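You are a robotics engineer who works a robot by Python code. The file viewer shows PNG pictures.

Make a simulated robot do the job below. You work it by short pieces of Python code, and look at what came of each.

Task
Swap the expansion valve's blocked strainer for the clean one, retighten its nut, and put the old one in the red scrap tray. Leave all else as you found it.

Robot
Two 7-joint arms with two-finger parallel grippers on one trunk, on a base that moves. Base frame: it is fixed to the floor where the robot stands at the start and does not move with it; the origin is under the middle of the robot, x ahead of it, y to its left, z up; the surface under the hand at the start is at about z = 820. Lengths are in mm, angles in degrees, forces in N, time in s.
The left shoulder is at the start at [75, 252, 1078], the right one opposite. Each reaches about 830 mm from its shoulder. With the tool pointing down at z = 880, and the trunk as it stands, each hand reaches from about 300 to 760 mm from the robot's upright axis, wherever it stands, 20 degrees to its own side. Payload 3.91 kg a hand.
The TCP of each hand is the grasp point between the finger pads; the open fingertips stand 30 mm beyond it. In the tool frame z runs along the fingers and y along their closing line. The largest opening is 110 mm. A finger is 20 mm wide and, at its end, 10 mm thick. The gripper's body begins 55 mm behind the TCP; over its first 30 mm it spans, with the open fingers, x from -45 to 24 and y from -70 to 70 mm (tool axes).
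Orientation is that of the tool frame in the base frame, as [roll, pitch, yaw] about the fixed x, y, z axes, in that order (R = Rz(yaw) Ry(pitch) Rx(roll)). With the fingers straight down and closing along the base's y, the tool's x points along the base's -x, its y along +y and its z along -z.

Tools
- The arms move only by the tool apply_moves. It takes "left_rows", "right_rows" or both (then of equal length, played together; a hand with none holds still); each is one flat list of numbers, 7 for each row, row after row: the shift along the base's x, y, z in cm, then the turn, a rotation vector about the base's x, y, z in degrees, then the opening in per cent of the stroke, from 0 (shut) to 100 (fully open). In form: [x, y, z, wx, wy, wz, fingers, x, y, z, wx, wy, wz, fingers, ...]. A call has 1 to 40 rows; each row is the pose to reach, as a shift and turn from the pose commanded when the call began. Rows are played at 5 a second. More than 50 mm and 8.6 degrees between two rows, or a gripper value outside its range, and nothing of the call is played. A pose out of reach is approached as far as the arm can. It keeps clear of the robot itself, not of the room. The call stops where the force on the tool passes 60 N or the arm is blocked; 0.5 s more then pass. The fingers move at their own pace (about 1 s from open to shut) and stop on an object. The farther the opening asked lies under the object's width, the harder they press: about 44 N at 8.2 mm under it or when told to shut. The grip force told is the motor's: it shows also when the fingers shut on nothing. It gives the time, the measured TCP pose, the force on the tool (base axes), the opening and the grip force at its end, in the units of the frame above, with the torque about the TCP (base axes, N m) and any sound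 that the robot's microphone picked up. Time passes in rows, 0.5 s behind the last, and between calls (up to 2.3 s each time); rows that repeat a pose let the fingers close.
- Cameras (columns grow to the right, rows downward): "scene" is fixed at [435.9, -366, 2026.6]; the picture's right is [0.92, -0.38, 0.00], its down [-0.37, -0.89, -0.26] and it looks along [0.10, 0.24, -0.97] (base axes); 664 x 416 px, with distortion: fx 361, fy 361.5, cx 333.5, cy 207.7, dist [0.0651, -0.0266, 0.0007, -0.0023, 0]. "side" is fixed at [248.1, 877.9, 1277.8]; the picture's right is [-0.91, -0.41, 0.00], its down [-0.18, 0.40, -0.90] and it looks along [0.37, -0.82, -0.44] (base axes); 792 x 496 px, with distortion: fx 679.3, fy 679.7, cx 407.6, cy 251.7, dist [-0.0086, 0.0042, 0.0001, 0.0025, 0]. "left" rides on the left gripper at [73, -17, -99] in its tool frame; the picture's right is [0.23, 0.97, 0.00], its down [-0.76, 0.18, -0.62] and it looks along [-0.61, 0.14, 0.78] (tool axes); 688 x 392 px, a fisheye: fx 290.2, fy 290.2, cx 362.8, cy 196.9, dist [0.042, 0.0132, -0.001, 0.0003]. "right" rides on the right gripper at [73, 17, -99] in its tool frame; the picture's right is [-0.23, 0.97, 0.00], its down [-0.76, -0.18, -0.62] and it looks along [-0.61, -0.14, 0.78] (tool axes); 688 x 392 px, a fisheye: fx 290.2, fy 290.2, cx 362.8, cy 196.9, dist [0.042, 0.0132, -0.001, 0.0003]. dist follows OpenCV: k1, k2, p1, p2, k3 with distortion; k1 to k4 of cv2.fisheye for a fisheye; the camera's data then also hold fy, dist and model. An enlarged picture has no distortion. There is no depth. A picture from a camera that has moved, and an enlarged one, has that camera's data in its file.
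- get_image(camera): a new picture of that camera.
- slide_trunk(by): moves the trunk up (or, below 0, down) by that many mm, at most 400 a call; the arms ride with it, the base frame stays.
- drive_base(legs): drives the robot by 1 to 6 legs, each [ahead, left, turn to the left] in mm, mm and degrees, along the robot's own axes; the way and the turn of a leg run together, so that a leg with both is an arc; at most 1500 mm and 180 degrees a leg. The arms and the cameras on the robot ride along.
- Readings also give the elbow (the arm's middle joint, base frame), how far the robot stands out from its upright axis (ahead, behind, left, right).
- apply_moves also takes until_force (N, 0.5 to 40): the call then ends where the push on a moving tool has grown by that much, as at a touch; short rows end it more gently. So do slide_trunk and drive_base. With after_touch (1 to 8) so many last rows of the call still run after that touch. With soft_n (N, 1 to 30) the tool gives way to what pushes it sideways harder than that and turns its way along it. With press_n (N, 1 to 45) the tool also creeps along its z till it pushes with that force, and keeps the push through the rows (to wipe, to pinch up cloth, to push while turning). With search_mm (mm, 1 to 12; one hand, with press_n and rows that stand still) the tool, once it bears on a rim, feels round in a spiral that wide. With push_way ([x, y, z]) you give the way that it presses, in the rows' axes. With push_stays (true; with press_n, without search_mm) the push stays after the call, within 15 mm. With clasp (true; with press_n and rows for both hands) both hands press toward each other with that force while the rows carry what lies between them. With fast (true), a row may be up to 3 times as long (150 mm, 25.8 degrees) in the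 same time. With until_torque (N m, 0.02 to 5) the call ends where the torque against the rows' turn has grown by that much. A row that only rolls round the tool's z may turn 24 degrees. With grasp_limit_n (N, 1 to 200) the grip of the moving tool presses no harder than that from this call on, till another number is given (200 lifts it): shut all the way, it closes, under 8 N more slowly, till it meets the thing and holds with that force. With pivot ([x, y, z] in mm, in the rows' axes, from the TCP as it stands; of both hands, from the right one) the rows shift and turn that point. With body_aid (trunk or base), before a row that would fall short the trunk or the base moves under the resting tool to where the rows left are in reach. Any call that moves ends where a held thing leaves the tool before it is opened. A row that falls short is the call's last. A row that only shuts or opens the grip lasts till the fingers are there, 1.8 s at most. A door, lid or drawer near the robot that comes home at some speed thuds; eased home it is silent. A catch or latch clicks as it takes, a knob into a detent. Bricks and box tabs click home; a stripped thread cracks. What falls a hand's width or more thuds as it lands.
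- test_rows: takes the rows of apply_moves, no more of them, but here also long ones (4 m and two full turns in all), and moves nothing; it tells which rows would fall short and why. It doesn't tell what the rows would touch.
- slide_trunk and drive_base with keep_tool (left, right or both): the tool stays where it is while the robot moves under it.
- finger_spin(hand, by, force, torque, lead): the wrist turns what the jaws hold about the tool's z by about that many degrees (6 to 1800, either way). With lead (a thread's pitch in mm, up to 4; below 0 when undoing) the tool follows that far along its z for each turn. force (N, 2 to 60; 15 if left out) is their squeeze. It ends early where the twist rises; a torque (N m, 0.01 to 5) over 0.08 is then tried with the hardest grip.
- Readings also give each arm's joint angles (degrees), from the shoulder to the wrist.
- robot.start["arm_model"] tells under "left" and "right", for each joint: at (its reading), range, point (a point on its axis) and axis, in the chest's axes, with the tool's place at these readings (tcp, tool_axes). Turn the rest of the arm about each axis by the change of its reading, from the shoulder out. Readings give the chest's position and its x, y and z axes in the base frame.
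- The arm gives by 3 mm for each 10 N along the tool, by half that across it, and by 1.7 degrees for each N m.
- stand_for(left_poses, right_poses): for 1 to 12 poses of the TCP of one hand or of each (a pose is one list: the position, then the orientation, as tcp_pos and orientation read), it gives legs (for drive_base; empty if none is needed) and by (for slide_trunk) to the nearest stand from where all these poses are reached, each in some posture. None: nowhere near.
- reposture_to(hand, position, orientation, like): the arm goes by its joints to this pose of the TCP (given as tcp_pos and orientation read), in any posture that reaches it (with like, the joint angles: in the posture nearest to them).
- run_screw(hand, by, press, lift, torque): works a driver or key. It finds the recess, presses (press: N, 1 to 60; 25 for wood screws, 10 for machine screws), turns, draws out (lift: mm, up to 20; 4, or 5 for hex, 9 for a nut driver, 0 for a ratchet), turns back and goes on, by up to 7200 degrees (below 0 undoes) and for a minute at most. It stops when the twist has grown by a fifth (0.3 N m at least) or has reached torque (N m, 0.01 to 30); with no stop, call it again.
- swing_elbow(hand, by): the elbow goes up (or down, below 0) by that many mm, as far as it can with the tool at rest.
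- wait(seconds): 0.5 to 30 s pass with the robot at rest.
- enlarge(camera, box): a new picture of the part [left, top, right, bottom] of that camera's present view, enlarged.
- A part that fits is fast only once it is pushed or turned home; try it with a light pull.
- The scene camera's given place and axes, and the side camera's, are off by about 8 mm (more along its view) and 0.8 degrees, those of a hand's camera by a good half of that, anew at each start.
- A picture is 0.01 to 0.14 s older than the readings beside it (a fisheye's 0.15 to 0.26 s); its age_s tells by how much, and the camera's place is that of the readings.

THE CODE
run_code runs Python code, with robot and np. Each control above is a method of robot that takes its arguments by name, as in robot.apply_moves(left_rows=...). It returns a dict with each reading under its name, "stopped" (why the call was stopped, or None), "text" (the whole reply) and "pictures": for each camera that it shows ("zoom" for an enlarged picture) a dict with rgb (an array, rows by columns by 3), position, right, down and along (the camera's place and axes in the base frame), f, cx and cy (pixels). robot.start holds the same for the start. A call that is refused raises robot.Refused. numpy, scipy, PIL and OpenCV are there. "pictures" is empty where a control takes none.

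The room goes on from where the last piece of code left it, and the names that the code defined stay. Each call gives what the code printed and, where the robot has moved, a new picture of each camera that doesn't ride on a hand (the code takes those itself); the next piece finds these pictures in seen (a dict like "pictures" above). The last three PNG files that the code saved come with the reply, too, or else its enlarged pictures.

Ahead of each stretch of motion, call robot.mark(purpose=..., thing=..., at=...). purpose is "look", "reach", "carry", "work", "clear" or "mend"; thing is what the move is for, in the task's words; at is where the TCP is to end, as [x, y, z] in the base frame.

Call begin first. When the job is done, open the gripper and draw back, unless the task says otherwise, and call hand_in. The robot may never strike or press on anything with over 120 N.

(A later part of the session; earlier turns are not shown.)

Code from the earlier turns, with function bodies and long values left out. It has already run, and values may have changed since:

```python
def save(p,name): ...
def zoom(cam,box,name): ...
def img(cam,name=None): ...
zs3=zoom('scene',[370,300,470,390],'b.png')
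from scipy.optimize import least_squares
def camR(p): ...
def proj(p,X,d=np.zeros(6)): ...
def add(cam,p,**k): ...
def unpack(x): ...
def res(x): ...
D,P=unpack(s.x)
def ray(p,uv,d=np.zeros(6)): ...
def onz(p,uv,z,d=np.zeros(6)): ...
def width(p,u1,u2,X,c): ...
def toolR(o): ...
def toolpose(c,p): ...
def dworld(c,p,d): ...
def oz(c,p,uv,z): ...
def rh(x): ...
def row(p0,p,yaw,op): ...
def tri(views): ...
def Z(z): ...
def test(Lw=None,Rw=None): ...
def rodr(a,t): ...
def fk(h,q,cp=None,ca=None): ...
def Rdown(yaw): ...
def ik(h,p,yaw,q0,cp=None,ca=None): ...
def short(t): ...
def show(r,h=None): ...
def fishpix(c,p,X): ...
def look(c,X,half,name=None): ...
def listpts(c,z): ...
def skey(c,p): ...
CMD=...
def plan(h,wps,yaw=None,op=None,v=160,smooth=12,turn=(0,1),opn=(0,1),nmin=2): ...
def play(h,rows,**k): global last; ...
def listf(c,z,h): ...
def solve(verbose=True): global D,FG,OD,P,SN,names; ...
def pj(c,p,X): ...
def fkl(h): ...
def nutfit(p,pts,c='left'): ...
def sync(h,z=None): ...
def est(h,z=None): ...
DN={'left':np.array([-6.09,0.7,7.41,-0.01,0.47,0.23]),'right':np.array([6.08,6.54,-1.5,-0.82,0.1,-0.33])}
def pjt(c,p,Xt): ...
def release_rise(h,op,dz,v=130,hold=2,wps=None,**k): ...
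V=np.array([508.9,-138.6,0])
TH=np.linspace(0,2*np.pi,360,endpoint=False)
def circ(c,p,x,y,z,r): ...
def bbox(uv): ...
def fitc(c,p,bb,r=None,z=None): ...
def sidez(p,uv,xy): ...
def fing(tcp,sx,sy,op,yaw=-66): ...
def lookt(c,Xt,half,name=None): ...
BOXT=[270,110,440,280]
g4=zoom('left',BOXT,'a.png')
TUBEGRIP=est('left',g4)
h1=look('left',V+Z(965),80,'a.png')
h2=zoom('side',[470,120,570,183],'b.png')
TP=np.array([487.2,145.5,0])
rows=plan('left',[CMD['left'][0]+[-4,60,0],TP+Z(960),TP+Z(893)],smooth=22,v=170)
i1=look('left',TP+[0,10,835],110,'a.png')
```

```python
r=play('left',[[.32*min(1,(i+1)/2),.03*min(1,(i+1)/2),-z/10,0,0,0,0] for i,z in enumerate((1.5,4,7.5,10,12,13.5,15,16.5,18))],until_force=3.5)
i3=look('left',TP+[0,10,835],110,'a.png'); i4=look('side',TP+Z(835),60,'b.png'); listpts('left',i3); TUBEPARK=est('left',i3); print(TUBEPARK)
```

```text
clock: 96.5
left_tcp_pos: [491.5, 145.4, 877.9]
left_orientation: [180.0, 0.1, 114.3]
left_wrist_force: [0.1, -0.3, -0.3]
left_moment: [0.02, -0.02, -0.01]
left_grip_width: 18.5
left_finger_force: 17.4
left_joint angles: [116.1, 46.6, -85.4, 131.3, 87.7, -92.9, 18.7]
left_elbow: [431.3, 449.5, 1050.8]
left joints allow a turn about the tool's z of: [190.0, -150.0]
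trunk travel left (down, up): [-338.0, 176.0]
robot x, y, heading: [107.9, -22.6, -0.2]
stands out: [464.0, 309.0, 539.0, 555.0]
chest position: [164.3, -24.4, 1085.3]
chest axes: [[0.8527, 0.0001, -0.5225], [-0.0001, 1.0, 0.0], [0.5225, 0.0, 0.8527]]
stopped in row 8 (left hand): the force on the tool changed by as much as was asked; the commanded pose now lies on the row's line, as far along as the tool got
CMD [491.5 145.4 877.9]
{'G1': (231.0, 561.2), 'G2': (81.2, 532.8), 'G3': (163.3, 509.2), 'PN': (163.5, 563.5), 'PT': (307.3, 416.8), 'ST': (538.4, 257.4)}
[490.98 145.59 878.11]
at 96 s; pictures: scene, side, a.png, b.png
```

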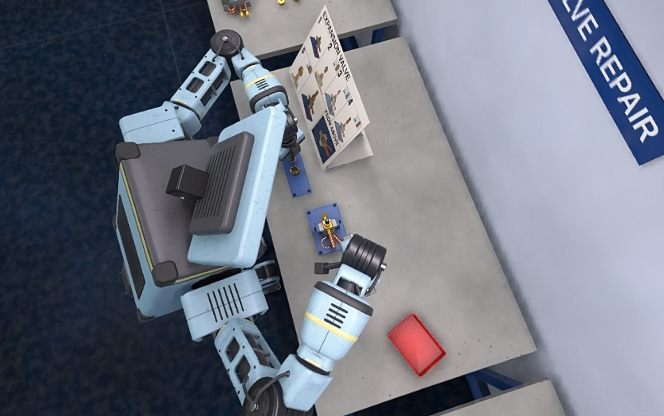

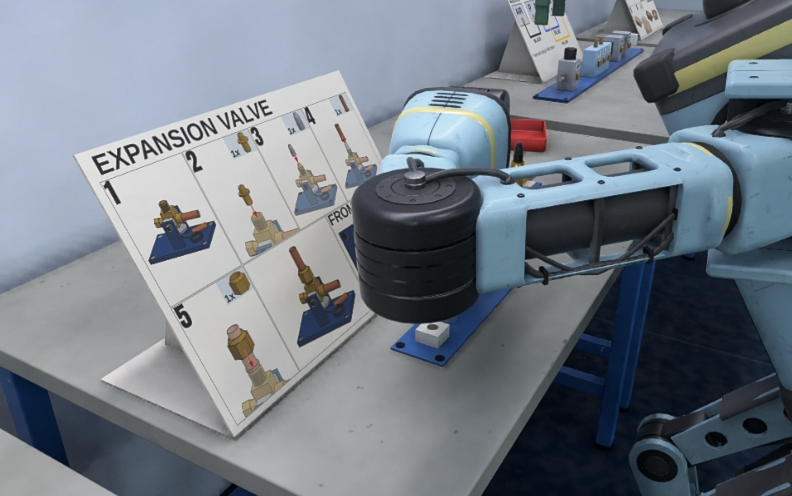

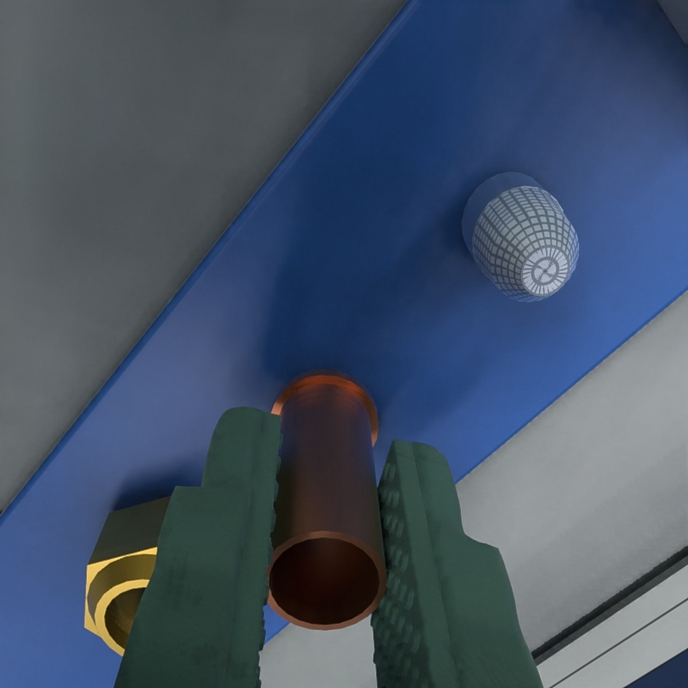

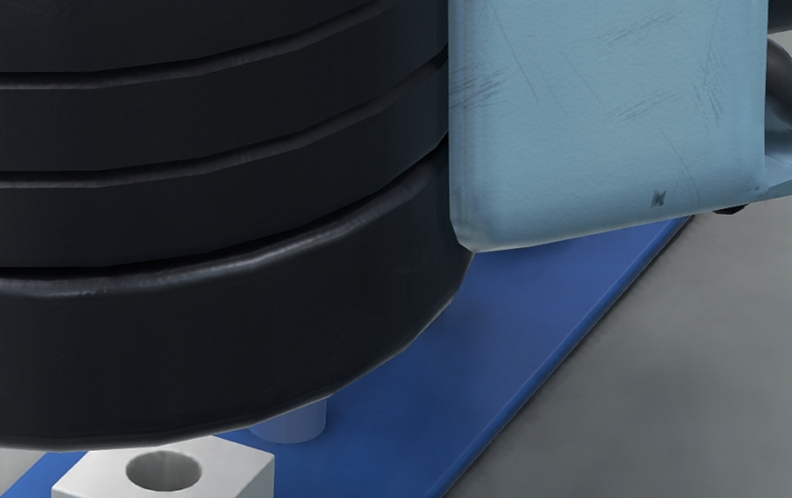

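```python
def toolpt(c,p,uv,zt):
    t,Rt=toolpose(c,p); o,v=ray(p,uv,dworld(c,p,DN[c])); o=(o-t)@Rt; v=v@Rt; return o+v*(zt-o[2])/v[2]
S_=[]
for p,uv,e in ((i1,(523,265),np.array([485.19,146.27,890.63])),(i3,(545,272),TUBEPARK)):
    S_.append(e+toolpose('left',p)[1]@toolpt('left',p,uv,e[2]-855)); print(S_[-1])
SP=np.r_[np.mean(S_,0)[:2],0]
print('old strainer top',sidez(h2,(390,179),P['T'][:2]),'base',sidez(h2,(380,338),P['T'][:2]+7.6*np.array([-.25,.97])))
CMD['left'][0]=TUBEPARK.copy()
robot.mark(purpose='clear',thing="the copper tube over the strainer",at=[float(x) for x in TUBEPARK+Z(40)])
r=release_rise('left',31,40,v=90,hold=2)
robot.mark(purpose='reach',thing="the clean strainer",at=[float(x) for x in SP+Z(859)])
r=play('left',plan('left',[SP+Z(916),SP+Z(861)],smooth=9,v=85))
j1=zoom('left',[290,70,430,210],'a.png'); j2=img('left','b.png'); print(est('left',j1)); print(pjt('left',j1,[0,0,6]))
```

```text
[492.16 195.35 855.04]
[493.71 194.14 855.03]
old strainer top [ 509.27 -138.34  955.21] base [ 506.96 -131.07  924.4 ]
clock: 98.1
left_tcp_pos: [492.1, 145.4, 917.0]
left_orientation: [180.0, 0.1, 114.1]
left_wrist_force: [0.1, -0.4, 0.5]
left_moment: [0.0, 0.02, 0.0]
left_grip_width: 34.2
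left_finger_force: 0.0
left_joint angles: [119.9, 46.3, -81.5, 130.9, 94.0, -96.2, 19.0]
left_elbow: [434.4, 445.2, 1073.8]
left joints allow a turn about the tool's z of: [190.0, -150.0]
trunk travel left (down, up): [-338.0, 176.0]
robot x, y, heading: [107.9, -22.6, -0.2]
stands out: [464.0, 309.0, 540.0, 555.0]
chest position: [164.4, -24.5, 1085.3]
chest axes: [[0.8526, 0.0001, -0.5225], [-0.0001, 1.0, 0.0001], [0.5225, 0.0, 0.8526]]
CMD [490.98 145.59 918.11]
clock: 99.8
left_tcp_pos: [492.5, 194.6, 861.2]
left_orientation: [-179.9, 0.0, 114.2]
left_wrist_force: [-0.4, -0.5, 0.2]
left_moment: [0.0, 0.01, 0.0]
left_grip_width: 34.2
left_finger_force: 0.1
left_joint angles: [113.8, 55.8, -85.9, 132.5, 85.3, -91.2, 10.8]
left_elbow: [392.0, 484.3, 1049.5]
left joints allow a turn about the tool's z of: [180.0, -160.0]
trunk travel left (down, up): [-338.0, 176.0]
robot x, y, heading: [107.9, -22.6, -0.2]
stands out: [464.0, 309.0, 576.0, 555.0]
chest position: [164.4, -24.4, 1085.2]
chest axes: [[0.8525, 0.0, -0.5227], [-0.0001, 1.0, 0.0], [0.5227, 0.0001, 0.8525]]
CMD [492.93 194.75 861.  ]
[492.67 194.51 862.22]
[365.15 558.67]
at 100 s; pictures: scene, side, a.png, b.png
```

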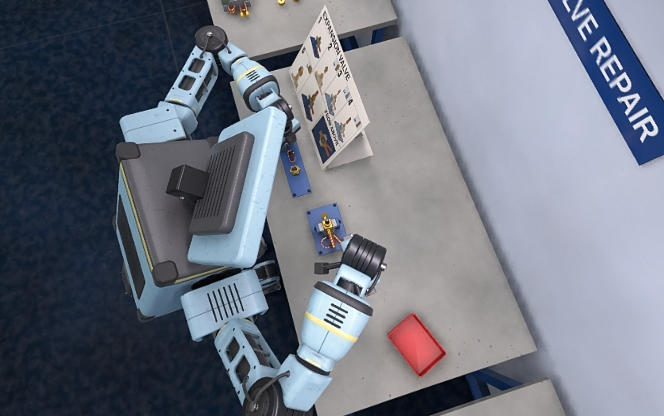

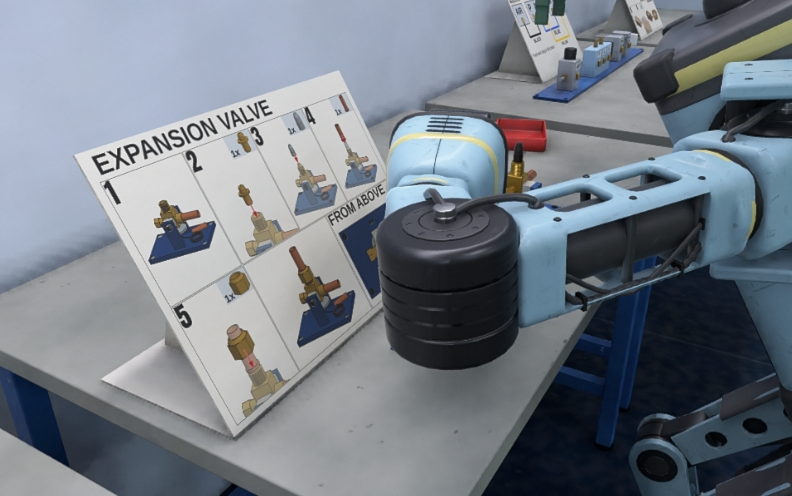

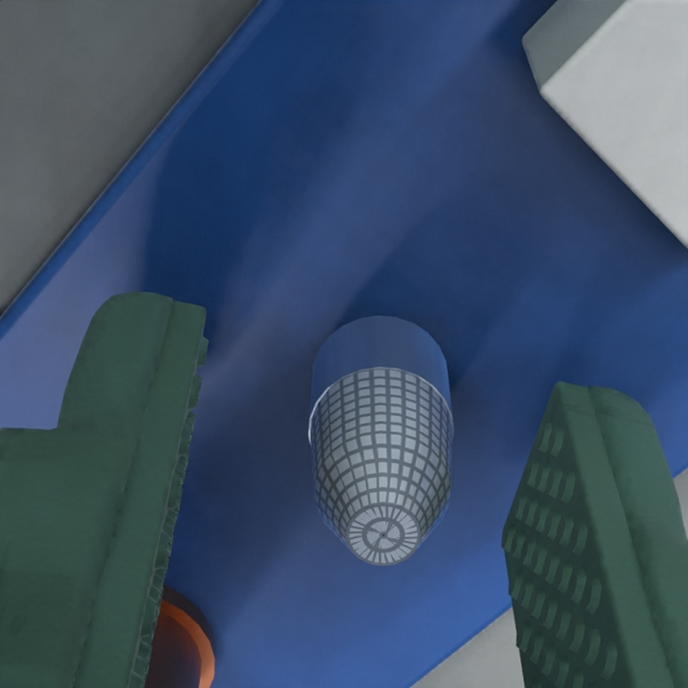

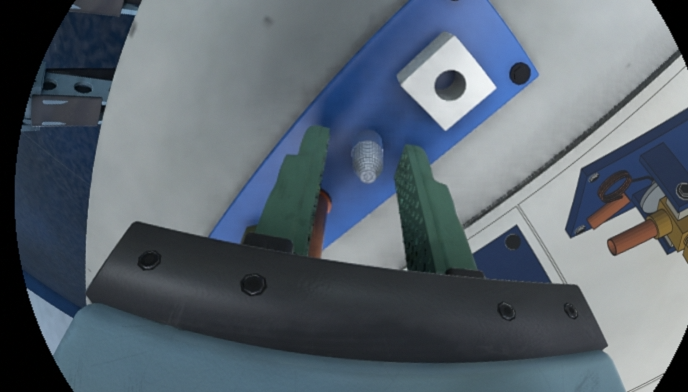

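```python
tip=toolpt('left',j1,(383,535),7.5); base=fitc('left',j1,(312,448,316,np.nan),z=38.5); print(tip,base)
d=CMD['left'][1]@np.array([(tip[0]+base[0][0])/2,(tip[1]+base[0][1])/2,2.0]); print(d)
r=play('left',[list(d/20)+[0,0,0,26],list(d/10)+[0,0,0,22],list(d/10)+[0,0,0,0],list(d/10)+[0,0,0,0]],grasp_limit_n=12)
j3=zoom('left',[290,70,430,210],'a.png'); STRPICK=est('left',j3); print(STRPICK)
```

```text
[1.87 1.22 7.5 ] (array([1.35, 1.55, 7.41]), array([-0.,  0., -0.]))
[ 0.61  2.04 -2.  ]
clock: 101.8
left_tcp_pos: [494.3, 195.8, 858.7]
left_orientation: [-179.9, 0.1, 114.1]
left_wrist_force: [0.2, 0.0, 0.3]
left_mean force: [-0.13, 0.26, -0.28]
left_moment: [0.01, -0.03, 0.01]
left_grip_width: 14.3
left_finger_force: 12.4
left_joint angles: [113.3, 56.1, -86.0, 132.3, 84.8, -90.9, 10.2]
left_elbow: [392.8, 487.6, 1047.4]
left joints allow a turn about the tool's z of: [180.0, -160.0]
trunk travel left (down, up): [-338.0, 176.0]
robot x, y, heading: [107.9, -22.6, -0.2]
stands out: [464.0, 309.0, 577.0, 555.0]
chest position: [164.4, -24.4, 1085.1]
chest axes: [[0.8525, 0.0001, -0.5226], [-0.0001, 1.0, 0.0], [0.5226, 0.0, 0.8525]]
CMD [493.54 196.78 859.  ]
[493.94 195.79 858.42]
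at 102 s; pictures: scene, side, a.png
```

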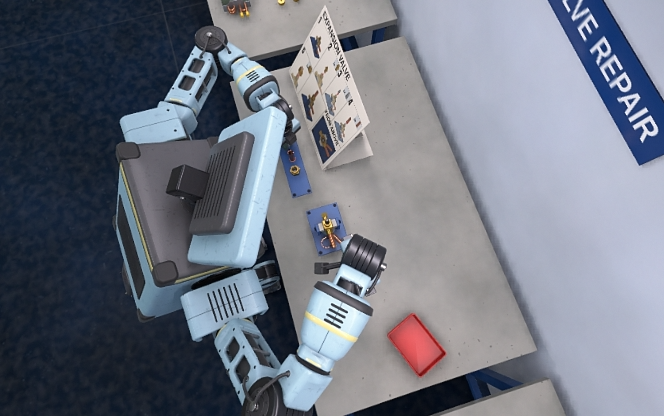

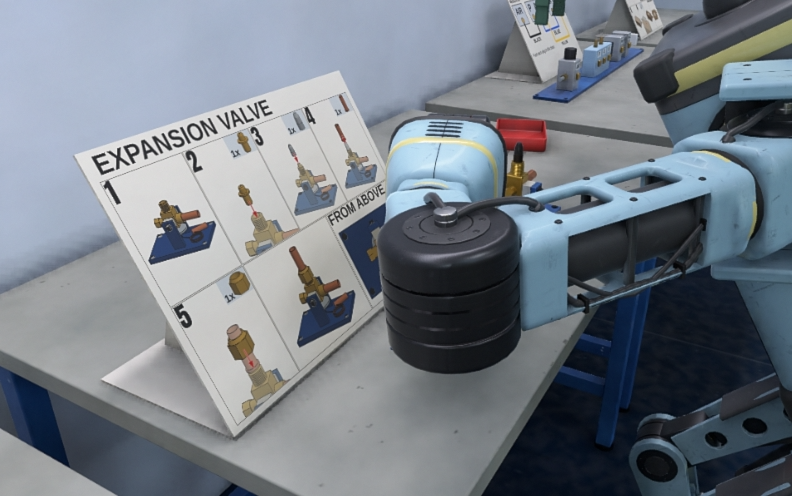

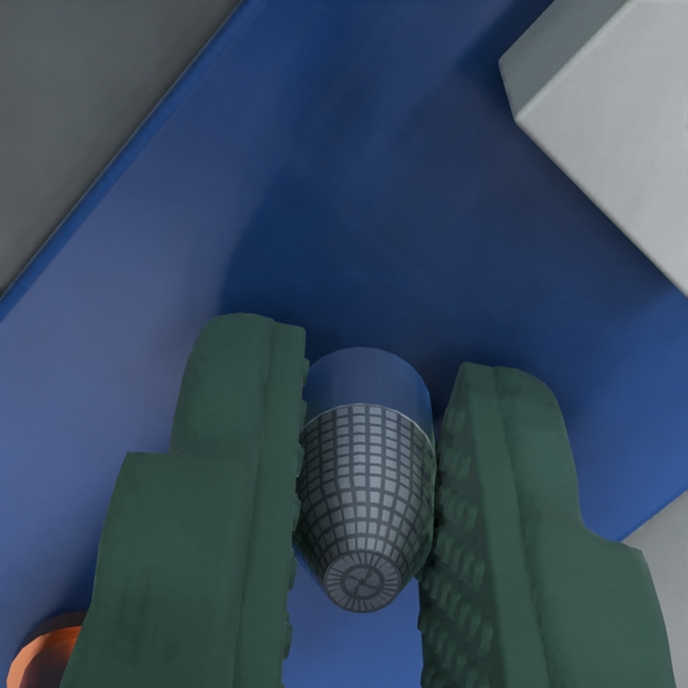

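```python
print(toolpt('left',j3,(362,581),4.0),fitc('left',j3,(np.nan,432,347,np.nan),z=35))
robot.mark(purpose='carry',thing="the clean strainer",at=[509.5,-138.5,960])
r=play('left',plan('left',[CMD['left'][0]+Z(80)],v=75))
j4=zoom('left',[290,70,430,210],'a.png')
sync('right'); CMD['right'][2]=100
VR=np.array([508.9,-138.4,0])
rows=plan('right',[[513,-240,1050],VR+Z(1012),VR+Z(961)],yaw=0,op=32,smooth=14,opn=(0,.7),v=140)
t=robot.test_rows(right_rows=[float(x) for x in rows.ravel()])['text']; print(len(rows),t)
```

```text
[-1.08 -0.06  4.  ] (array([-1.55, -0.24,  7.98]), array([0., 0.]))
clock: 103.4
left_tcp_pos: [494.5, 197.6, 940.1]
left_orientation: [180.0, 0.1, 114.1]
left_wrist_force: [0.2, 0.4, -0.3]
left_moment: [0.0, -0.02, 0.0]
left_grip_width: 14.3
left_finger_force: 12.1
left_joint angles: [121.4, 55.6, -78.2, 131.5, 97.7, -98.7, 10.8]
left_elbow: [399.0, 485.3, 1078.9]
left joints allow a turn about the tool's z of: [180.0, -160.0]
trunk travel left (down, up): [-338.0, 176.0]
robot x, y, heading: [107.9, -22.6, -0.2]
stands out: [464.0, 309.0, 578.0, 555.0]
chest position: [164.4, -24.5, 1085.1]
chest axes: [[0.8526, 0.0001, -0.5226], [-0.0001, 1.0, 0.0], [0.5226, 0.0, 0.8526]]
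CMD [493.54 196.78 939.  ]
11 every row is in reach
at 103 s; pictures: scene, side, a.png
```

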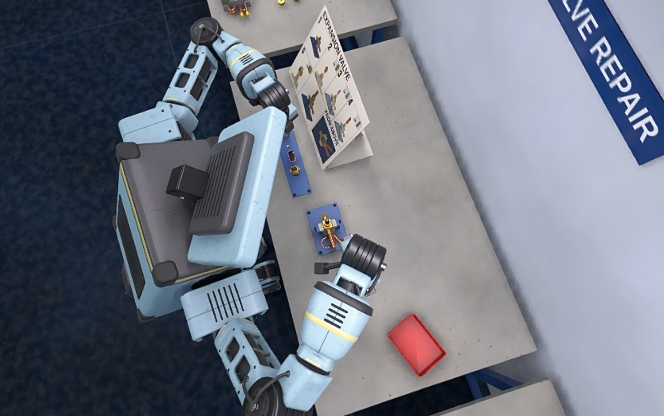

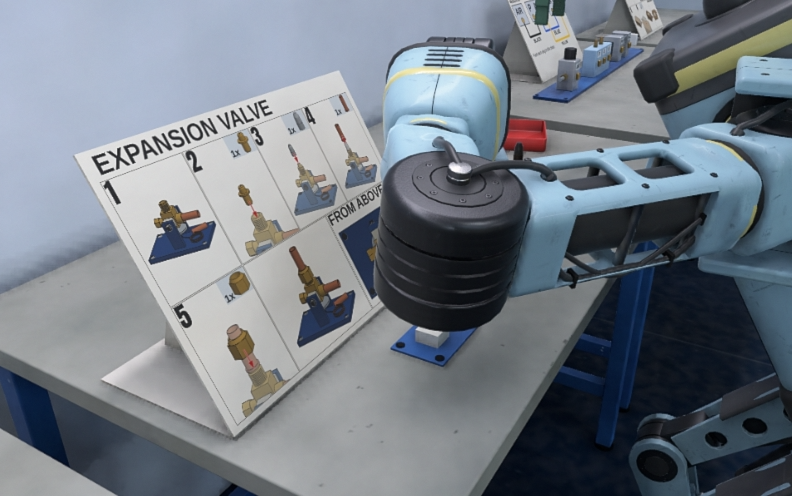

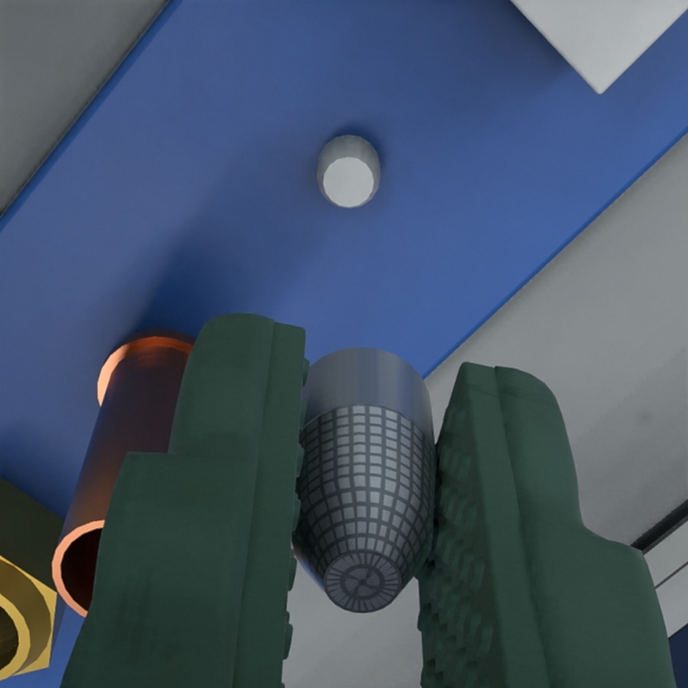

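```python
rows=plan('right',[[513,-230,1055],VR+Z(1018),VR+Z(962)],yaw=0,op=36,smooth=12,opn=(0,.7),v=110)
print(np.round(rows[:,:3]*10+CMD['right'][0]))
t=robot.test_rows(right_rows=[float(x) for x in rows.ravel()])['text']; print(t)
if 'every row' in t:
    robot.mark(purpose='reach',thing="the blocked strainer",at=[508.9,-138.4,961])
    r=play('right',rows)
    k1=look('right',VR+Z(940),70,'a.png'); print(est('right',k1)); print(pjt('right',k1,[0,0,7])); k2=zoom('side',[470,120,570,183],'b.png')
```

```text
[[ 518. -308. 1140.]
 [ 517. -298. 1129.]
 [ 516. -284. 1114.]
 [ 515. -268. 1096.]
 [ 514. -250. 1076.]
 [ 513. -229. 1057.]
 [ 512. -203. 1044.]
 [ 511. -176. 1033.]
 [ 509. -152. 1023.]
 [ 509. -140. 1007.]
 [ 509. -138.  988.]
 [ 509. -138.  972.]
 [ 509. -138.  962.]]
every row is in reach
clock: 106.4
right_tcp_pos: [508.6, -136.5, 962.3]
right_orientation: [180.0, -0.3, 179.9]
right_wrist_force: [0.6, 0.5, -0.1]
right_moment: [0.01, 0.02, -0.03]
right_grip_width: 39.9
right_finger_force: 0.1
right_joint angles: [-31.1, 146.7, 74.5, 121.8, 110.0, -78.7, 83.5]
right_elbow: [447.1, -433.1, 1200.1]
right joints allow a turn about the tool's z of: [80.0, -260.0]
trunk travel left (down, up): [-338.0, 176.0]
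robot x, y, heading: [107.9, -22.6, -0.2]
stands out: [450.0, 309.0, 578.0, 479.0]
chest position: [164.3, -24.4, 1085.1]
chest axes: [[0.8526, 0.0, -0.5226], [-0.0001, 1.0, 0.0], [0.5226, 0.0, 0.8526]]
CMD [ 508.9 -138.4  962. ]
[ 508.17 -136.55  962.13]
[369.99 425.23]
at 106 s; pictures: scene, side, a.png, b.png
```

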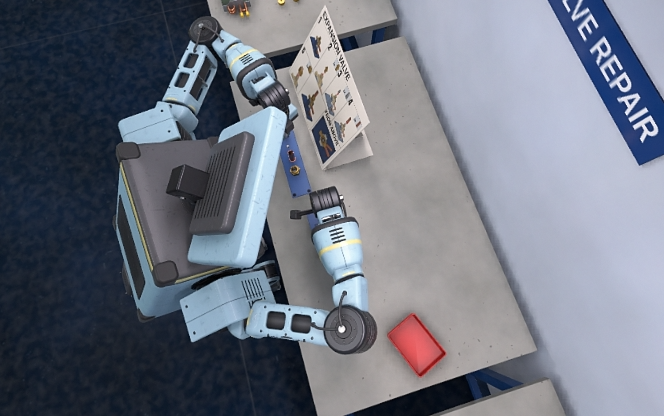

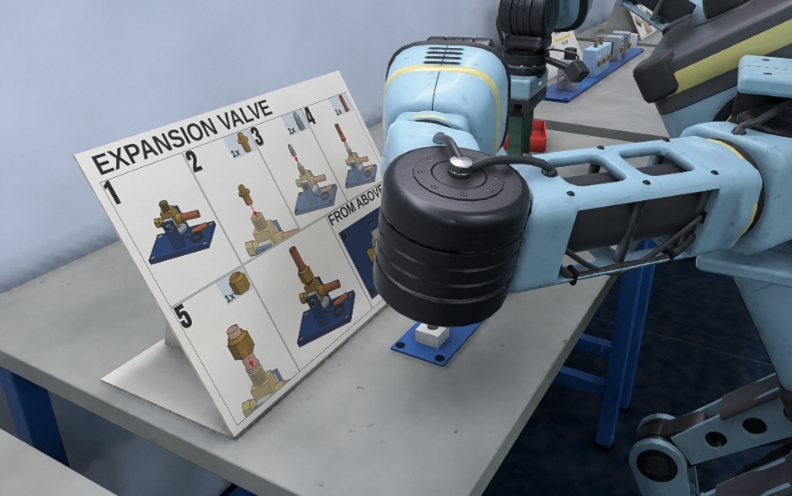

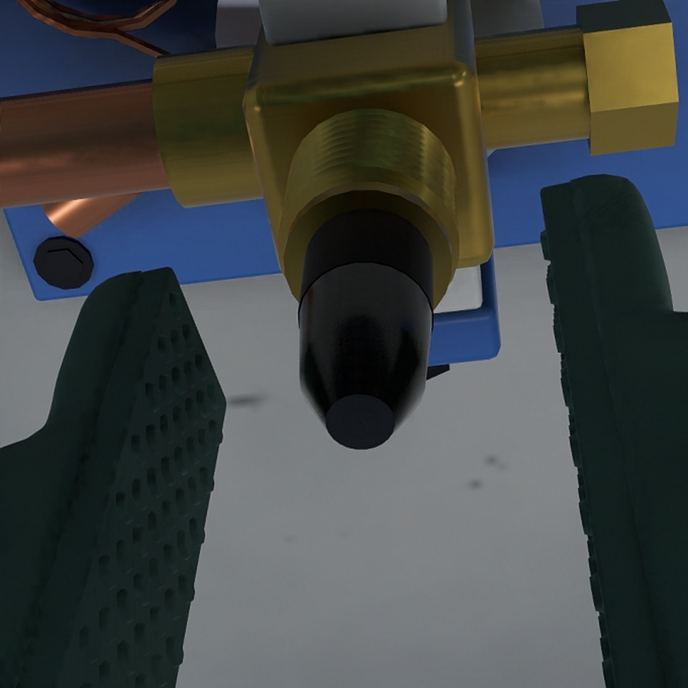

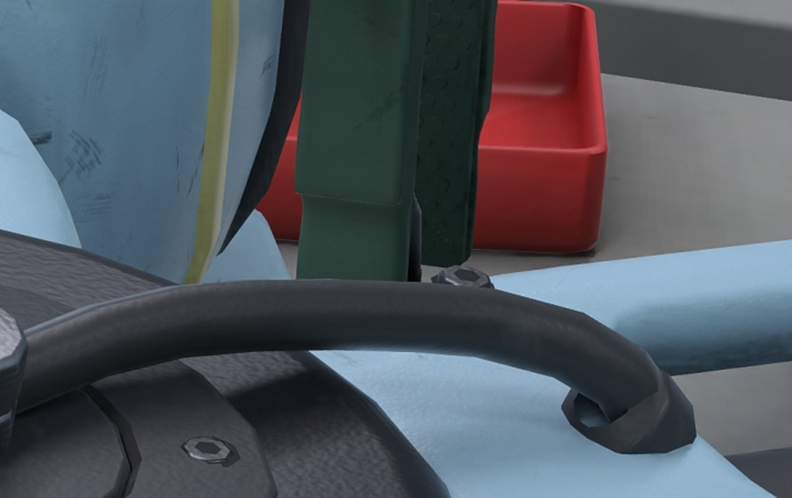

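```python
print(toolpt('right',k1,(360.5,421.5),7))
r=play('right',[[0,-.04,-.07,0,0,0,28],[0,-.08,-.15,0,0,0,21],[0,-.08,-.15,0,0,0,0],[0,-.08,-.15,0,0,0,0]],grasp_limit_n=14)
if 11<r['right_grip_width']<17:
    robot.mark(purpose='carry',thing="the blocked strainer",at=[622,-578,862])
    r=play('right',plan('right',[CMD['right'][0]+Z(30)],v=22),until_force=15)
k3=look('right',VR+Z(950),70,'a.png'); print(est('right',k3)); k4=zoom('side',[470,120,570,183],'b.png')
```

```text
[ 0.67 -0.8   7.  ]
clock: 108.9
right_tcp_pos: [511.9, -138.1, 961.2]
right_orientation: [-179.8, 0.1, 179.9]
right_wrist_force: [0.2, 0.3, 0.4]
right_mean force: [0.23, -0.27, 0.08]
right_moment: [0.01, 0.0, 0.0]
right_grip_width: 14.4
right_finger_force: 12.1
right_joint angles: [-31.0, 146.7, 74.2, 122.0, 109.5, -78.5, 83.6]
right_elbow: [446.3, -434.6, 1201.2]
right joints allow a turn about the tool's z of: [90.0, -260.0]
trunk travel left (down, up): [-338.0, 176.0]
robot x, y, heading: [107.9, -22.6, -0.2]
stands out: [449.0, 309.0, 578.0, 480.0]
chest position: [164.4, -24.4, 1085.1]
chest axes: [[0.8525, 0.0001, -0.5227], [-0.0001, 1.0, 0.0], [0.5227, 0.0, 0.8525]]
CMD [ 508.9 -139.2  960.5]
clock: 110.8
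right_tcp_pos: [509.5, -139.3, 991.1]
right_orientation: [-179.8, 0.1, 179.9]
right_wrist_force: [-1.0, -0.6, 1.1]
right_moment: [0.03, 0.0, -0.01]
right_grip_width: 14.4
right_finger_force: 12.0
right_joint angles: [-27.7, 146.4, 76.0, 120.5, 113.8, -81.1, 81.9]
right_elbow: [436.6, -437.4, 1220.2]
right joints allow a turn about the tool's z of: [90.0, -260.0]
trunk travel left (down, up): [-338.0, 176.0]
robot x, y, heading: [107.9, -22.6, -0.2]
stands out: [448.0, 309.0, 578.0, 480.0]
chest position: [164.4, -24.4, 1085.1]
chest axes: [[0.8526, 0.0001, -0.5226], [-0.0001, 1.0, 0.0], [0.5226, 0.0, 0.8526]]
CMD [ 508.9 -139.2  990.5]
[ 509.   -139.28  991.48]
at 111 s; pictures: scene, side, a.png, b.png
```

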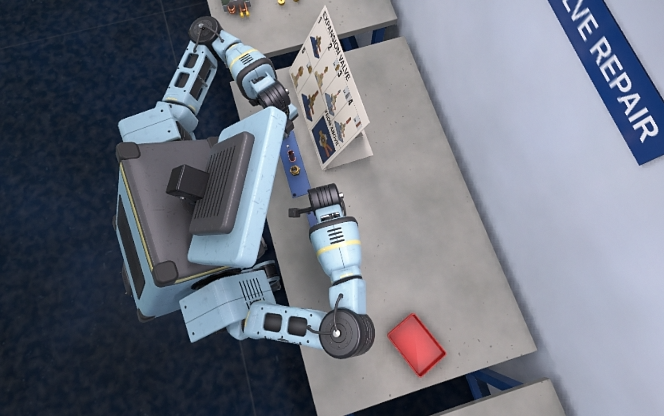

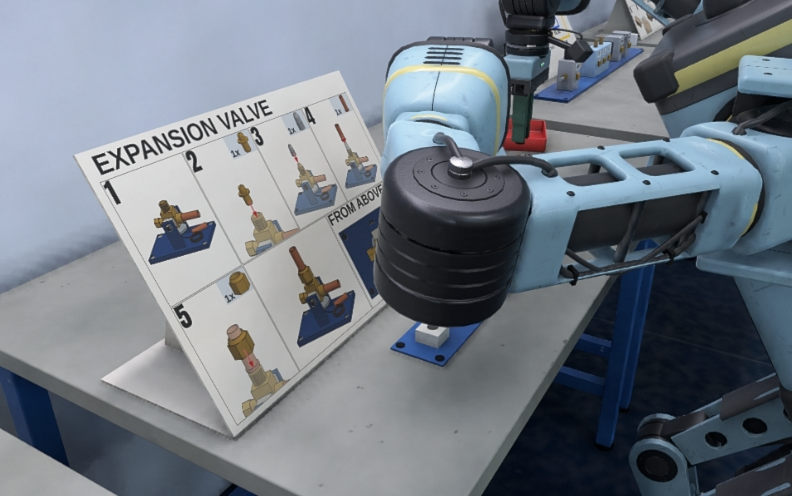

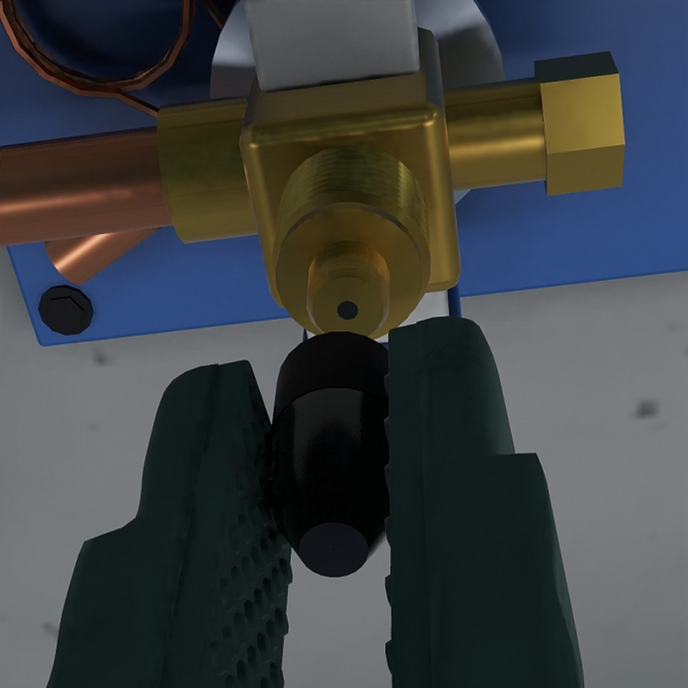

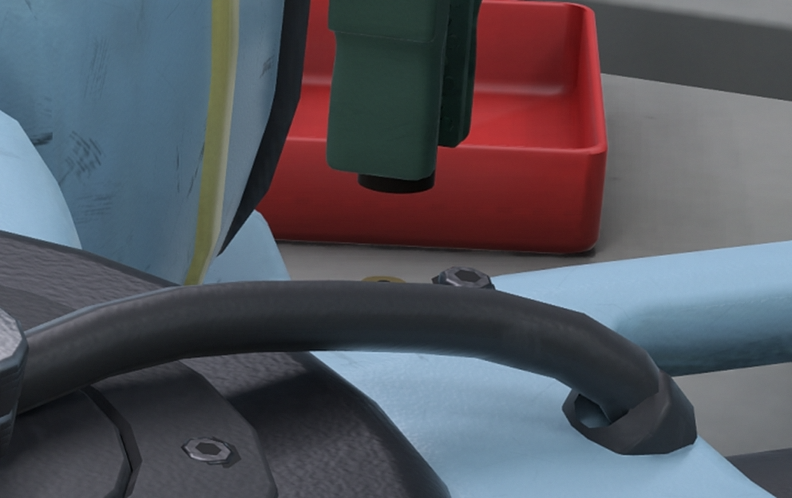

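```python
tr=np.array([oz('scene',zs3,uv,846) for uv in [(301,60),(456,247),(332,360),(178,164)]]); TR=np.r_[tr.mean(0)[:2],0]; print(TR)
rows=plan('right',[CMD['right'][0]+[20,-90,3],TR+Z(950),TR+Z(872)],smooth=25,v=190)
t=robot.test_rows(right_rows=[float(x) for x in rows.ravel()])['text']; print(t)
if 'every row' in t:
    r=play('right',rows)
    r=play('right',[[0,0,-z/10,0,0,0,0] for z in (4,8,10.5,12.5,14.5,16.5,18.5,20.5,22.5)],until_force=3)
    k5=look('right',TR+Z(835),150,'a.png'); print(est('right',k5))
    k6=look('left',V+Z(930),30,'b.png')
```

```text
[ 621.64 -579.61    0.  ]
every row is in reach
clock: 114.4
right_tcp_pos: [621.5, -578.7, 871.1]
right_orientation: [180.0, 0.0, 180.0]
right_wrist_force: [-0.5, 0.3, -0.2]
right_moment: [0.01, 0.04, 0.0]
right_grip_width: 14.4
right_finger_force: 12.4
right_joint angles: [-39.5, 109.5, 61.6, 78.7, 98.3, -81.1, 6.1]
right_elbow: [318.0, -582.3, 1105.3]
right joints allow a turn about the tool's z of: [160.0, -170.0]
trunk travel left (down, up): [-338.0, 176.0]
robot x, y, heading: [107.9, -22.6, -0.2]
stands out: [559.0, 309.0, 578.0, 629.0]
chest position: [164.4, -24.4, 1085.0]
chest axes: [[0.8525, 0.0, -0.5228], [-0.0001, 1.0, 0.0], [0.5228, 0.0001, 0.8525]]
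CMD [ 621.64 -579.61  872.  ]
clock: 116.1
right_tcp_pos: [621.9, -578.0, 859.6]
right_orientation: [180.0, 0.0, 180.0]
right_wrist_force: [-0.1, 0.8, 0.0]
right_moment: [0.01, 0.0, 0.02]
right_grip_width: 14.4
right_finger_force: 12.3
right_joint angles: [-40.6, 109.8, 60.9, 78.6, 98.4, -79.3, 6.2]
right_elbow: [318.3, -580.4, 1101.4]
right joints allow a turn about the tool's z of: [160.0, -170.0]
trunk travel left (down, up): [-338.0, 177.0]
robot x, y, heading: [107.9, -22.6, -0.2]
stands out: [559.0, 309.0, 578.0, 628.0]
chest position: [164.4, -24.4, 1085.0]
chest axes: [[0.8525, 0.0001, -0.5227], [-0.0001, 1.0, -0.0001], [0.5227, 0.0001, 0.8525]]
stopped in row 6 (right hand): the force on the tool changed by as much as was asked; the commanded pose now lies on the row's line, as far along as the tool got
CMD [ 621.9 -578.   859.6]
[ 621.45 -578.    859.69]
at 116 s; pictures: scene, side, a.png, b.png
```

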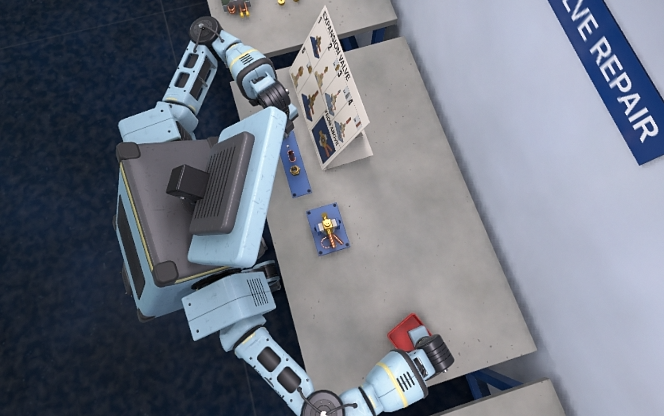

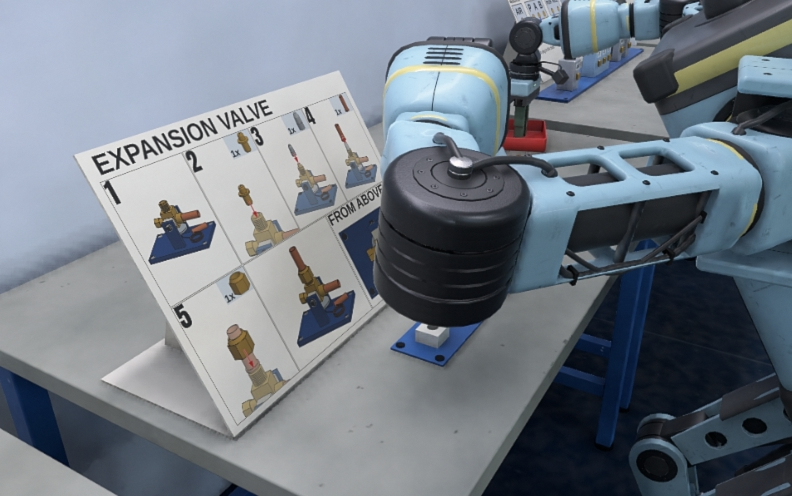

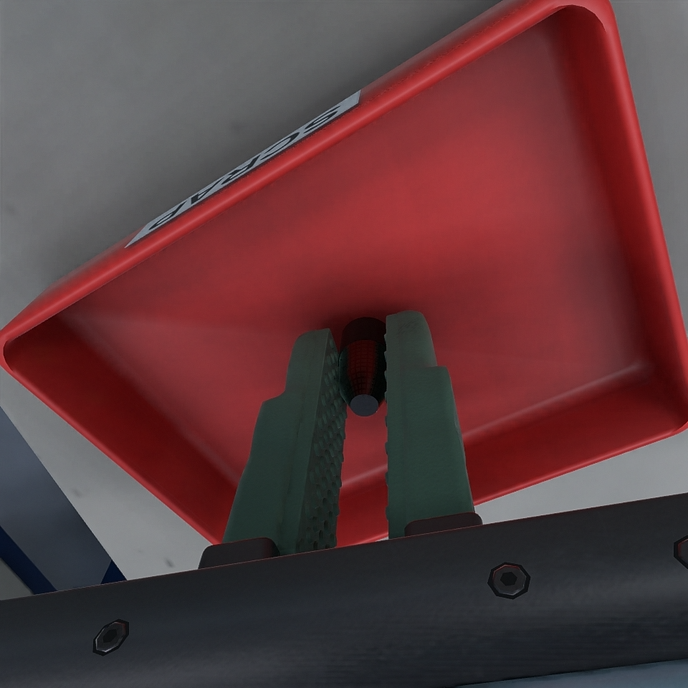

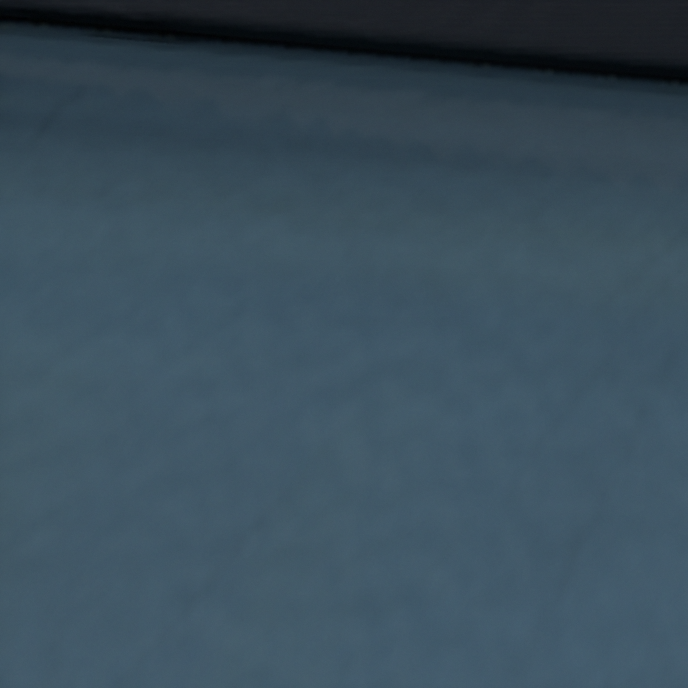

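```python
robot.mark(purpose='clear',thing="the blocked strainer",at=[500,-390,1090])
r=release_rise('right',45,0,v=220,hold=2,wps=[CMD['right'][0]+Z(80),[500,-390,1090]],smooth=20)
ORI=zoom('scene',[305,205,350,240],'c.png')
print('orifice top',sidez(k4,(383,281),P['T'][:2]))
robot.mark(purpose='carry',thing="the clean strainer",at=[509,-137.5,959])
VS=np.array([508.3,-137.2,0])
rows=plan('left',[[497,130,990],VS+[0,30,1003],VS+Z(995),VS+Z(981)],smooth=9,v=130)
print(np.round(rows[-7:,:3]*10+CMD['left'][0]))
r=play('left',rows)
m1=zoom('left',[290,70,430,210],'a.png'); m2=zoom('side',[470,120,570,183],'b.png'); print(est('left',m1))
m3=look('right',V+Z(940),28,'c.png')
```

```text
clock: 119.4
right_tcp_pos: [499.9, -389.1, 1086.8]
right_orientation: [-179.9, 0.1, 179.9]
right_wrist_force: [1.2, 0.9, -0.1]
right_moment: [0.02, -0.03, -0.01]
right_grip_width: 49.6
right_finger_force: 0.1
right_joint angles: [-11.2, 109.8, 72.6, 115.3, 116.1, -107.9, 46.9]
right_elbow: [284.7, -581.8, 1171.1]
right joints allow a turn about the tool's z of: [130.0, -220.0]
trunk travel left (down, up): [-338.0, 177.0]
robot x, y, heading: [107.9, -22.6, -0.2]
stands out: [448.0, 309.0, 578.0, 627.0]
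chest position: [164.3, -24.3, 1085.5]
chest axes: [[0.8528, 0.0, -0.5223], [0.0, 1.0, -0.0001], [0.5223, 0.0001, 0.8528]]
CMD [ 500. -390. 1090.]
orifice top [ 509.14 -138.37  933.87]
[[ 504.  -19.  998.]
 [ 506.  -50. 1000.]
 [ 507.  -79. 1001.]
 [ 508. -104. 1002.]
 [ 508. -124.  998.]
 [ 508. -135.  990.]
 [ 508. -137.  981.]]
clock: 122.7
left_tcp_pos: [508.6, -134.9, 981.8]
left_orientation: [180.0, 0.0, 114.1]
left_wrist_force: [-0.6, 0.1, 1.4]
left_moment: [0.02, 0.02, 0.0]
left_grip_width: 14.3
left_finger_force: 12.4
left_joint angles: [130.7, -4.8, -82.4, 89.3, 99.2, -96.8, 29.4]
left_elbow: [507.9, 168.6, 1130.2]
left joints allow a turn about the tool's z of: [200.0, -160.0]
trunk travel left (down, up): [-338.0, 177.0]
robot x, y, heading: [107.9, -22.6, -0.2]
stands out: [473.0, 309.0, 311.0, 628.0]
chest position: [164.3, -24.4, 1085.8]
chest axes: [[0.8529, 0.0001, -0.522], [-0.0001, 1.0, 0.0], [0.522, 0.0001, 0.8529]]
CMD [ 508.3 -137.2  981. ]
[ 508.12 -135.73  982.92]
at 123 s; pictures: scene, side, a.png, b.png, c.png
```

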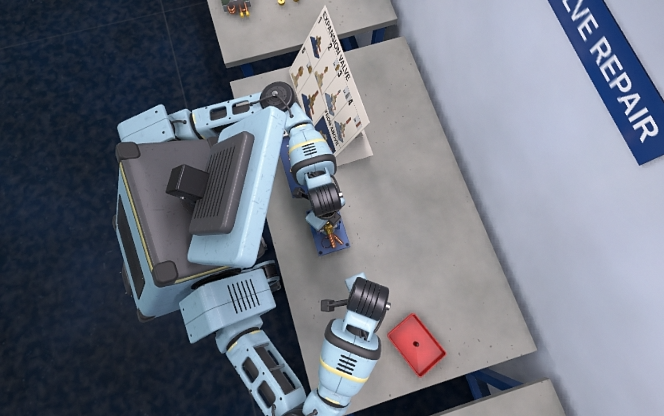

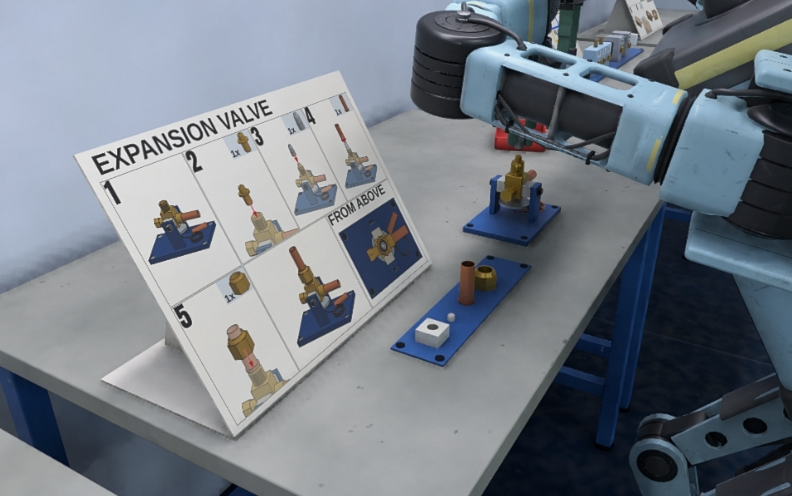

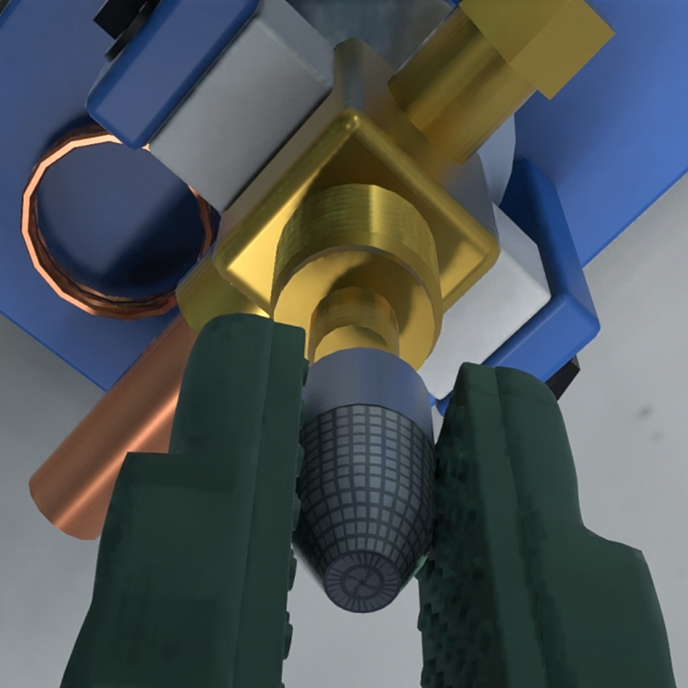

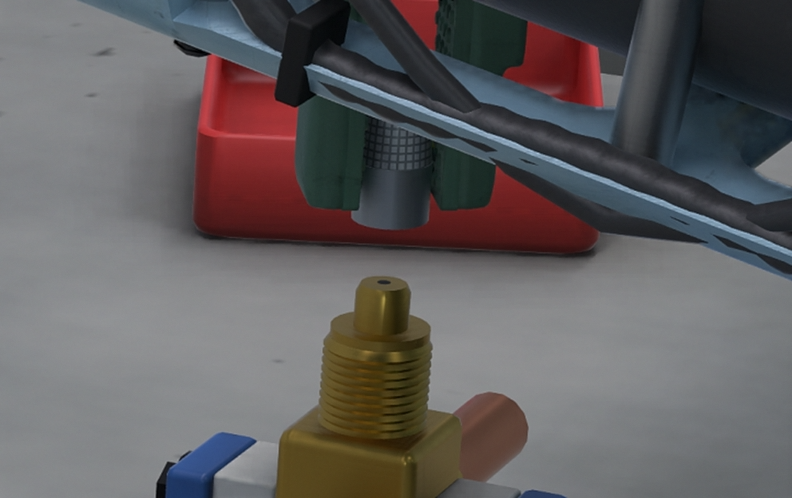

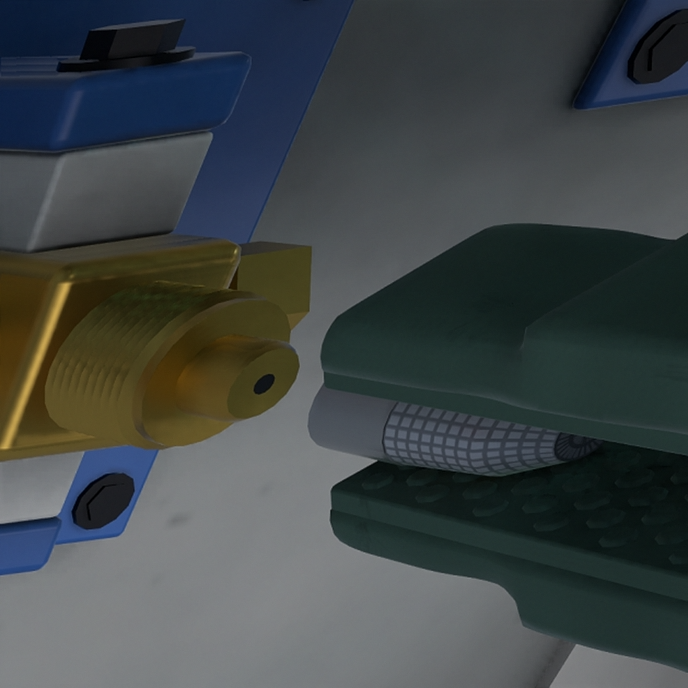

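```python
O=np.array([509.1,-138.4,0])
def wc(c,p,X,r): return bbox(pj(c,p,np.asarray(X)+np.c_[r*np.cos(TH),r*np.sin(TH),0*TH]))
N=np.nan
def relfit(ref,mov,x0):
    cs=sorted({m[0] for m in mov})
    def f(x):
        r=[]
        for grp,base in ((ref,O),(mov,x[:3])):
            for c,p,z,rad,bb in grp:
                o=x[3+2*cs.index(c):5+2*cs.index(c)]; e=wc(c,p,base+Z(z),rad)+o[[0,0,1,1]]-np.array(bb,float); r+=list(e[~np.isnan(e)])
        return r
    s=least_squares(f,np.r_[x0,np.zeros(2*len(cs))]); print('off',s.x[:3]-O,'pix',cs,s.x[3:],'res',np.round(s.fun,1)); return s.x[:3]-O
ref=[('side',m2,933.8,0,(384,N,282,N)),('side',m2,924.4,9.8,(331,431,N,N)),('left',m1,924.4,9.8,(272,441,250,N)),('left',m1,924.4,5.3,(310,400,287,N)),('right',m3,933.8,0,(264,N,384,N))]
mov=[('side',m2,0,7.5,(351,429,N,229.5)),('left',m1,0,7.5,(N,432,347,N)),('left',m1,30.8,0,(362,N,581,N)),('right',m3,0,7.5,(308,N,N,N)),('right',m3,30.8,0,(577,N,443,N))]
o1=relfit(ref,mov,O+Z(946))
o2=relfit(ref[:4],mov[:3],O+Z(946))
o3=relfit(ref[:2]+ref[4:],mov[:1]+mov[3:],O+Z(946))
```

```text
off [ -0.13   1.6  948.54] pix ['left', 'right', 'side'] [-1.33  6.14 -2.69 11.93  1.95  2.6 ] res [ 1.   1.9  1.9 -0.5  3.8 -6.2 -0.1  2.3 -1.7 -1.2  2.1  4.3 -0.  -2.5 -1.9  0.   2.2  1.7 -0.9 -5.4  3.3 -4.3]
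off [ -0.36   1.61 948.43] pix ['left', 'side'] [-0.74  7.05  1.54  2.26] res [ 0.6  1.5  1.5 -0.9  4.4 -5.6  0.8  2.9 -1.1 -0.3  0.6 -1.8 -1.5 -1.   1.4  0.3 -1.9]
off [  0.21   1.75 948.6 ] pix ['right', 'side'] [-2.99 10.55  2.69  2.75] res [ 1.8  2.   2.7  0.3  1.8  2.9 -1.1 -3.6 -2.  -5.1  3.4 -2.9]
at 123 s; pictures: none, as the robot has not moved
```

```python
r=play('left',plan('left',[CMD['left'][0]+[-.2,-.5,-10]],v=12))
m1=zoom('left',[290,70,430,210],'a.png'); m2=zoom('side',[470,120,570,183],'b.png'); print(est('left',m1))
m3=look('right',V+Z(940),28,'c.png')
```

```text
clock: 124.0
left_tcp_pos: [509.7, -137.3, 972.0]
left_orientation: [-179.9, 0.0, 114.1]
left_wrist_force: [-0.1, -0.1, 0.6]
left_moment: [0.0, -0.03, 0.0]
left_grip_width: 14.3
left_finger_force: 11.7
left_joint angles: [129.7, -4.8, -83.2, 89.5, 98.2, -96.1, 29.4]
left_elbow: [507.8, 169.3, 1123.6]
left joints allow a turn about the tool's z of: [200.0, -160.0]
trunk travel left (down, up): [-338.0, 177.0]
robot x, y, heading: [107.9, -22.6, -0.2]
stands out: [473.0, 309.0, 311.0, 628.0]
chest position: [164.3, -24.4, 1085.8]
chest axes: [[0.8529, 0.0001, -0.522], [-0.0001, 1.0, 0.0], [0.522, 0.0, 0.8529]]
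CMD [ 508.1 -137.7  971. ]
[ 509.45 -137.13  972.62]
at 124 s; pictures: scene, side, a.png, b.png, c.png
```

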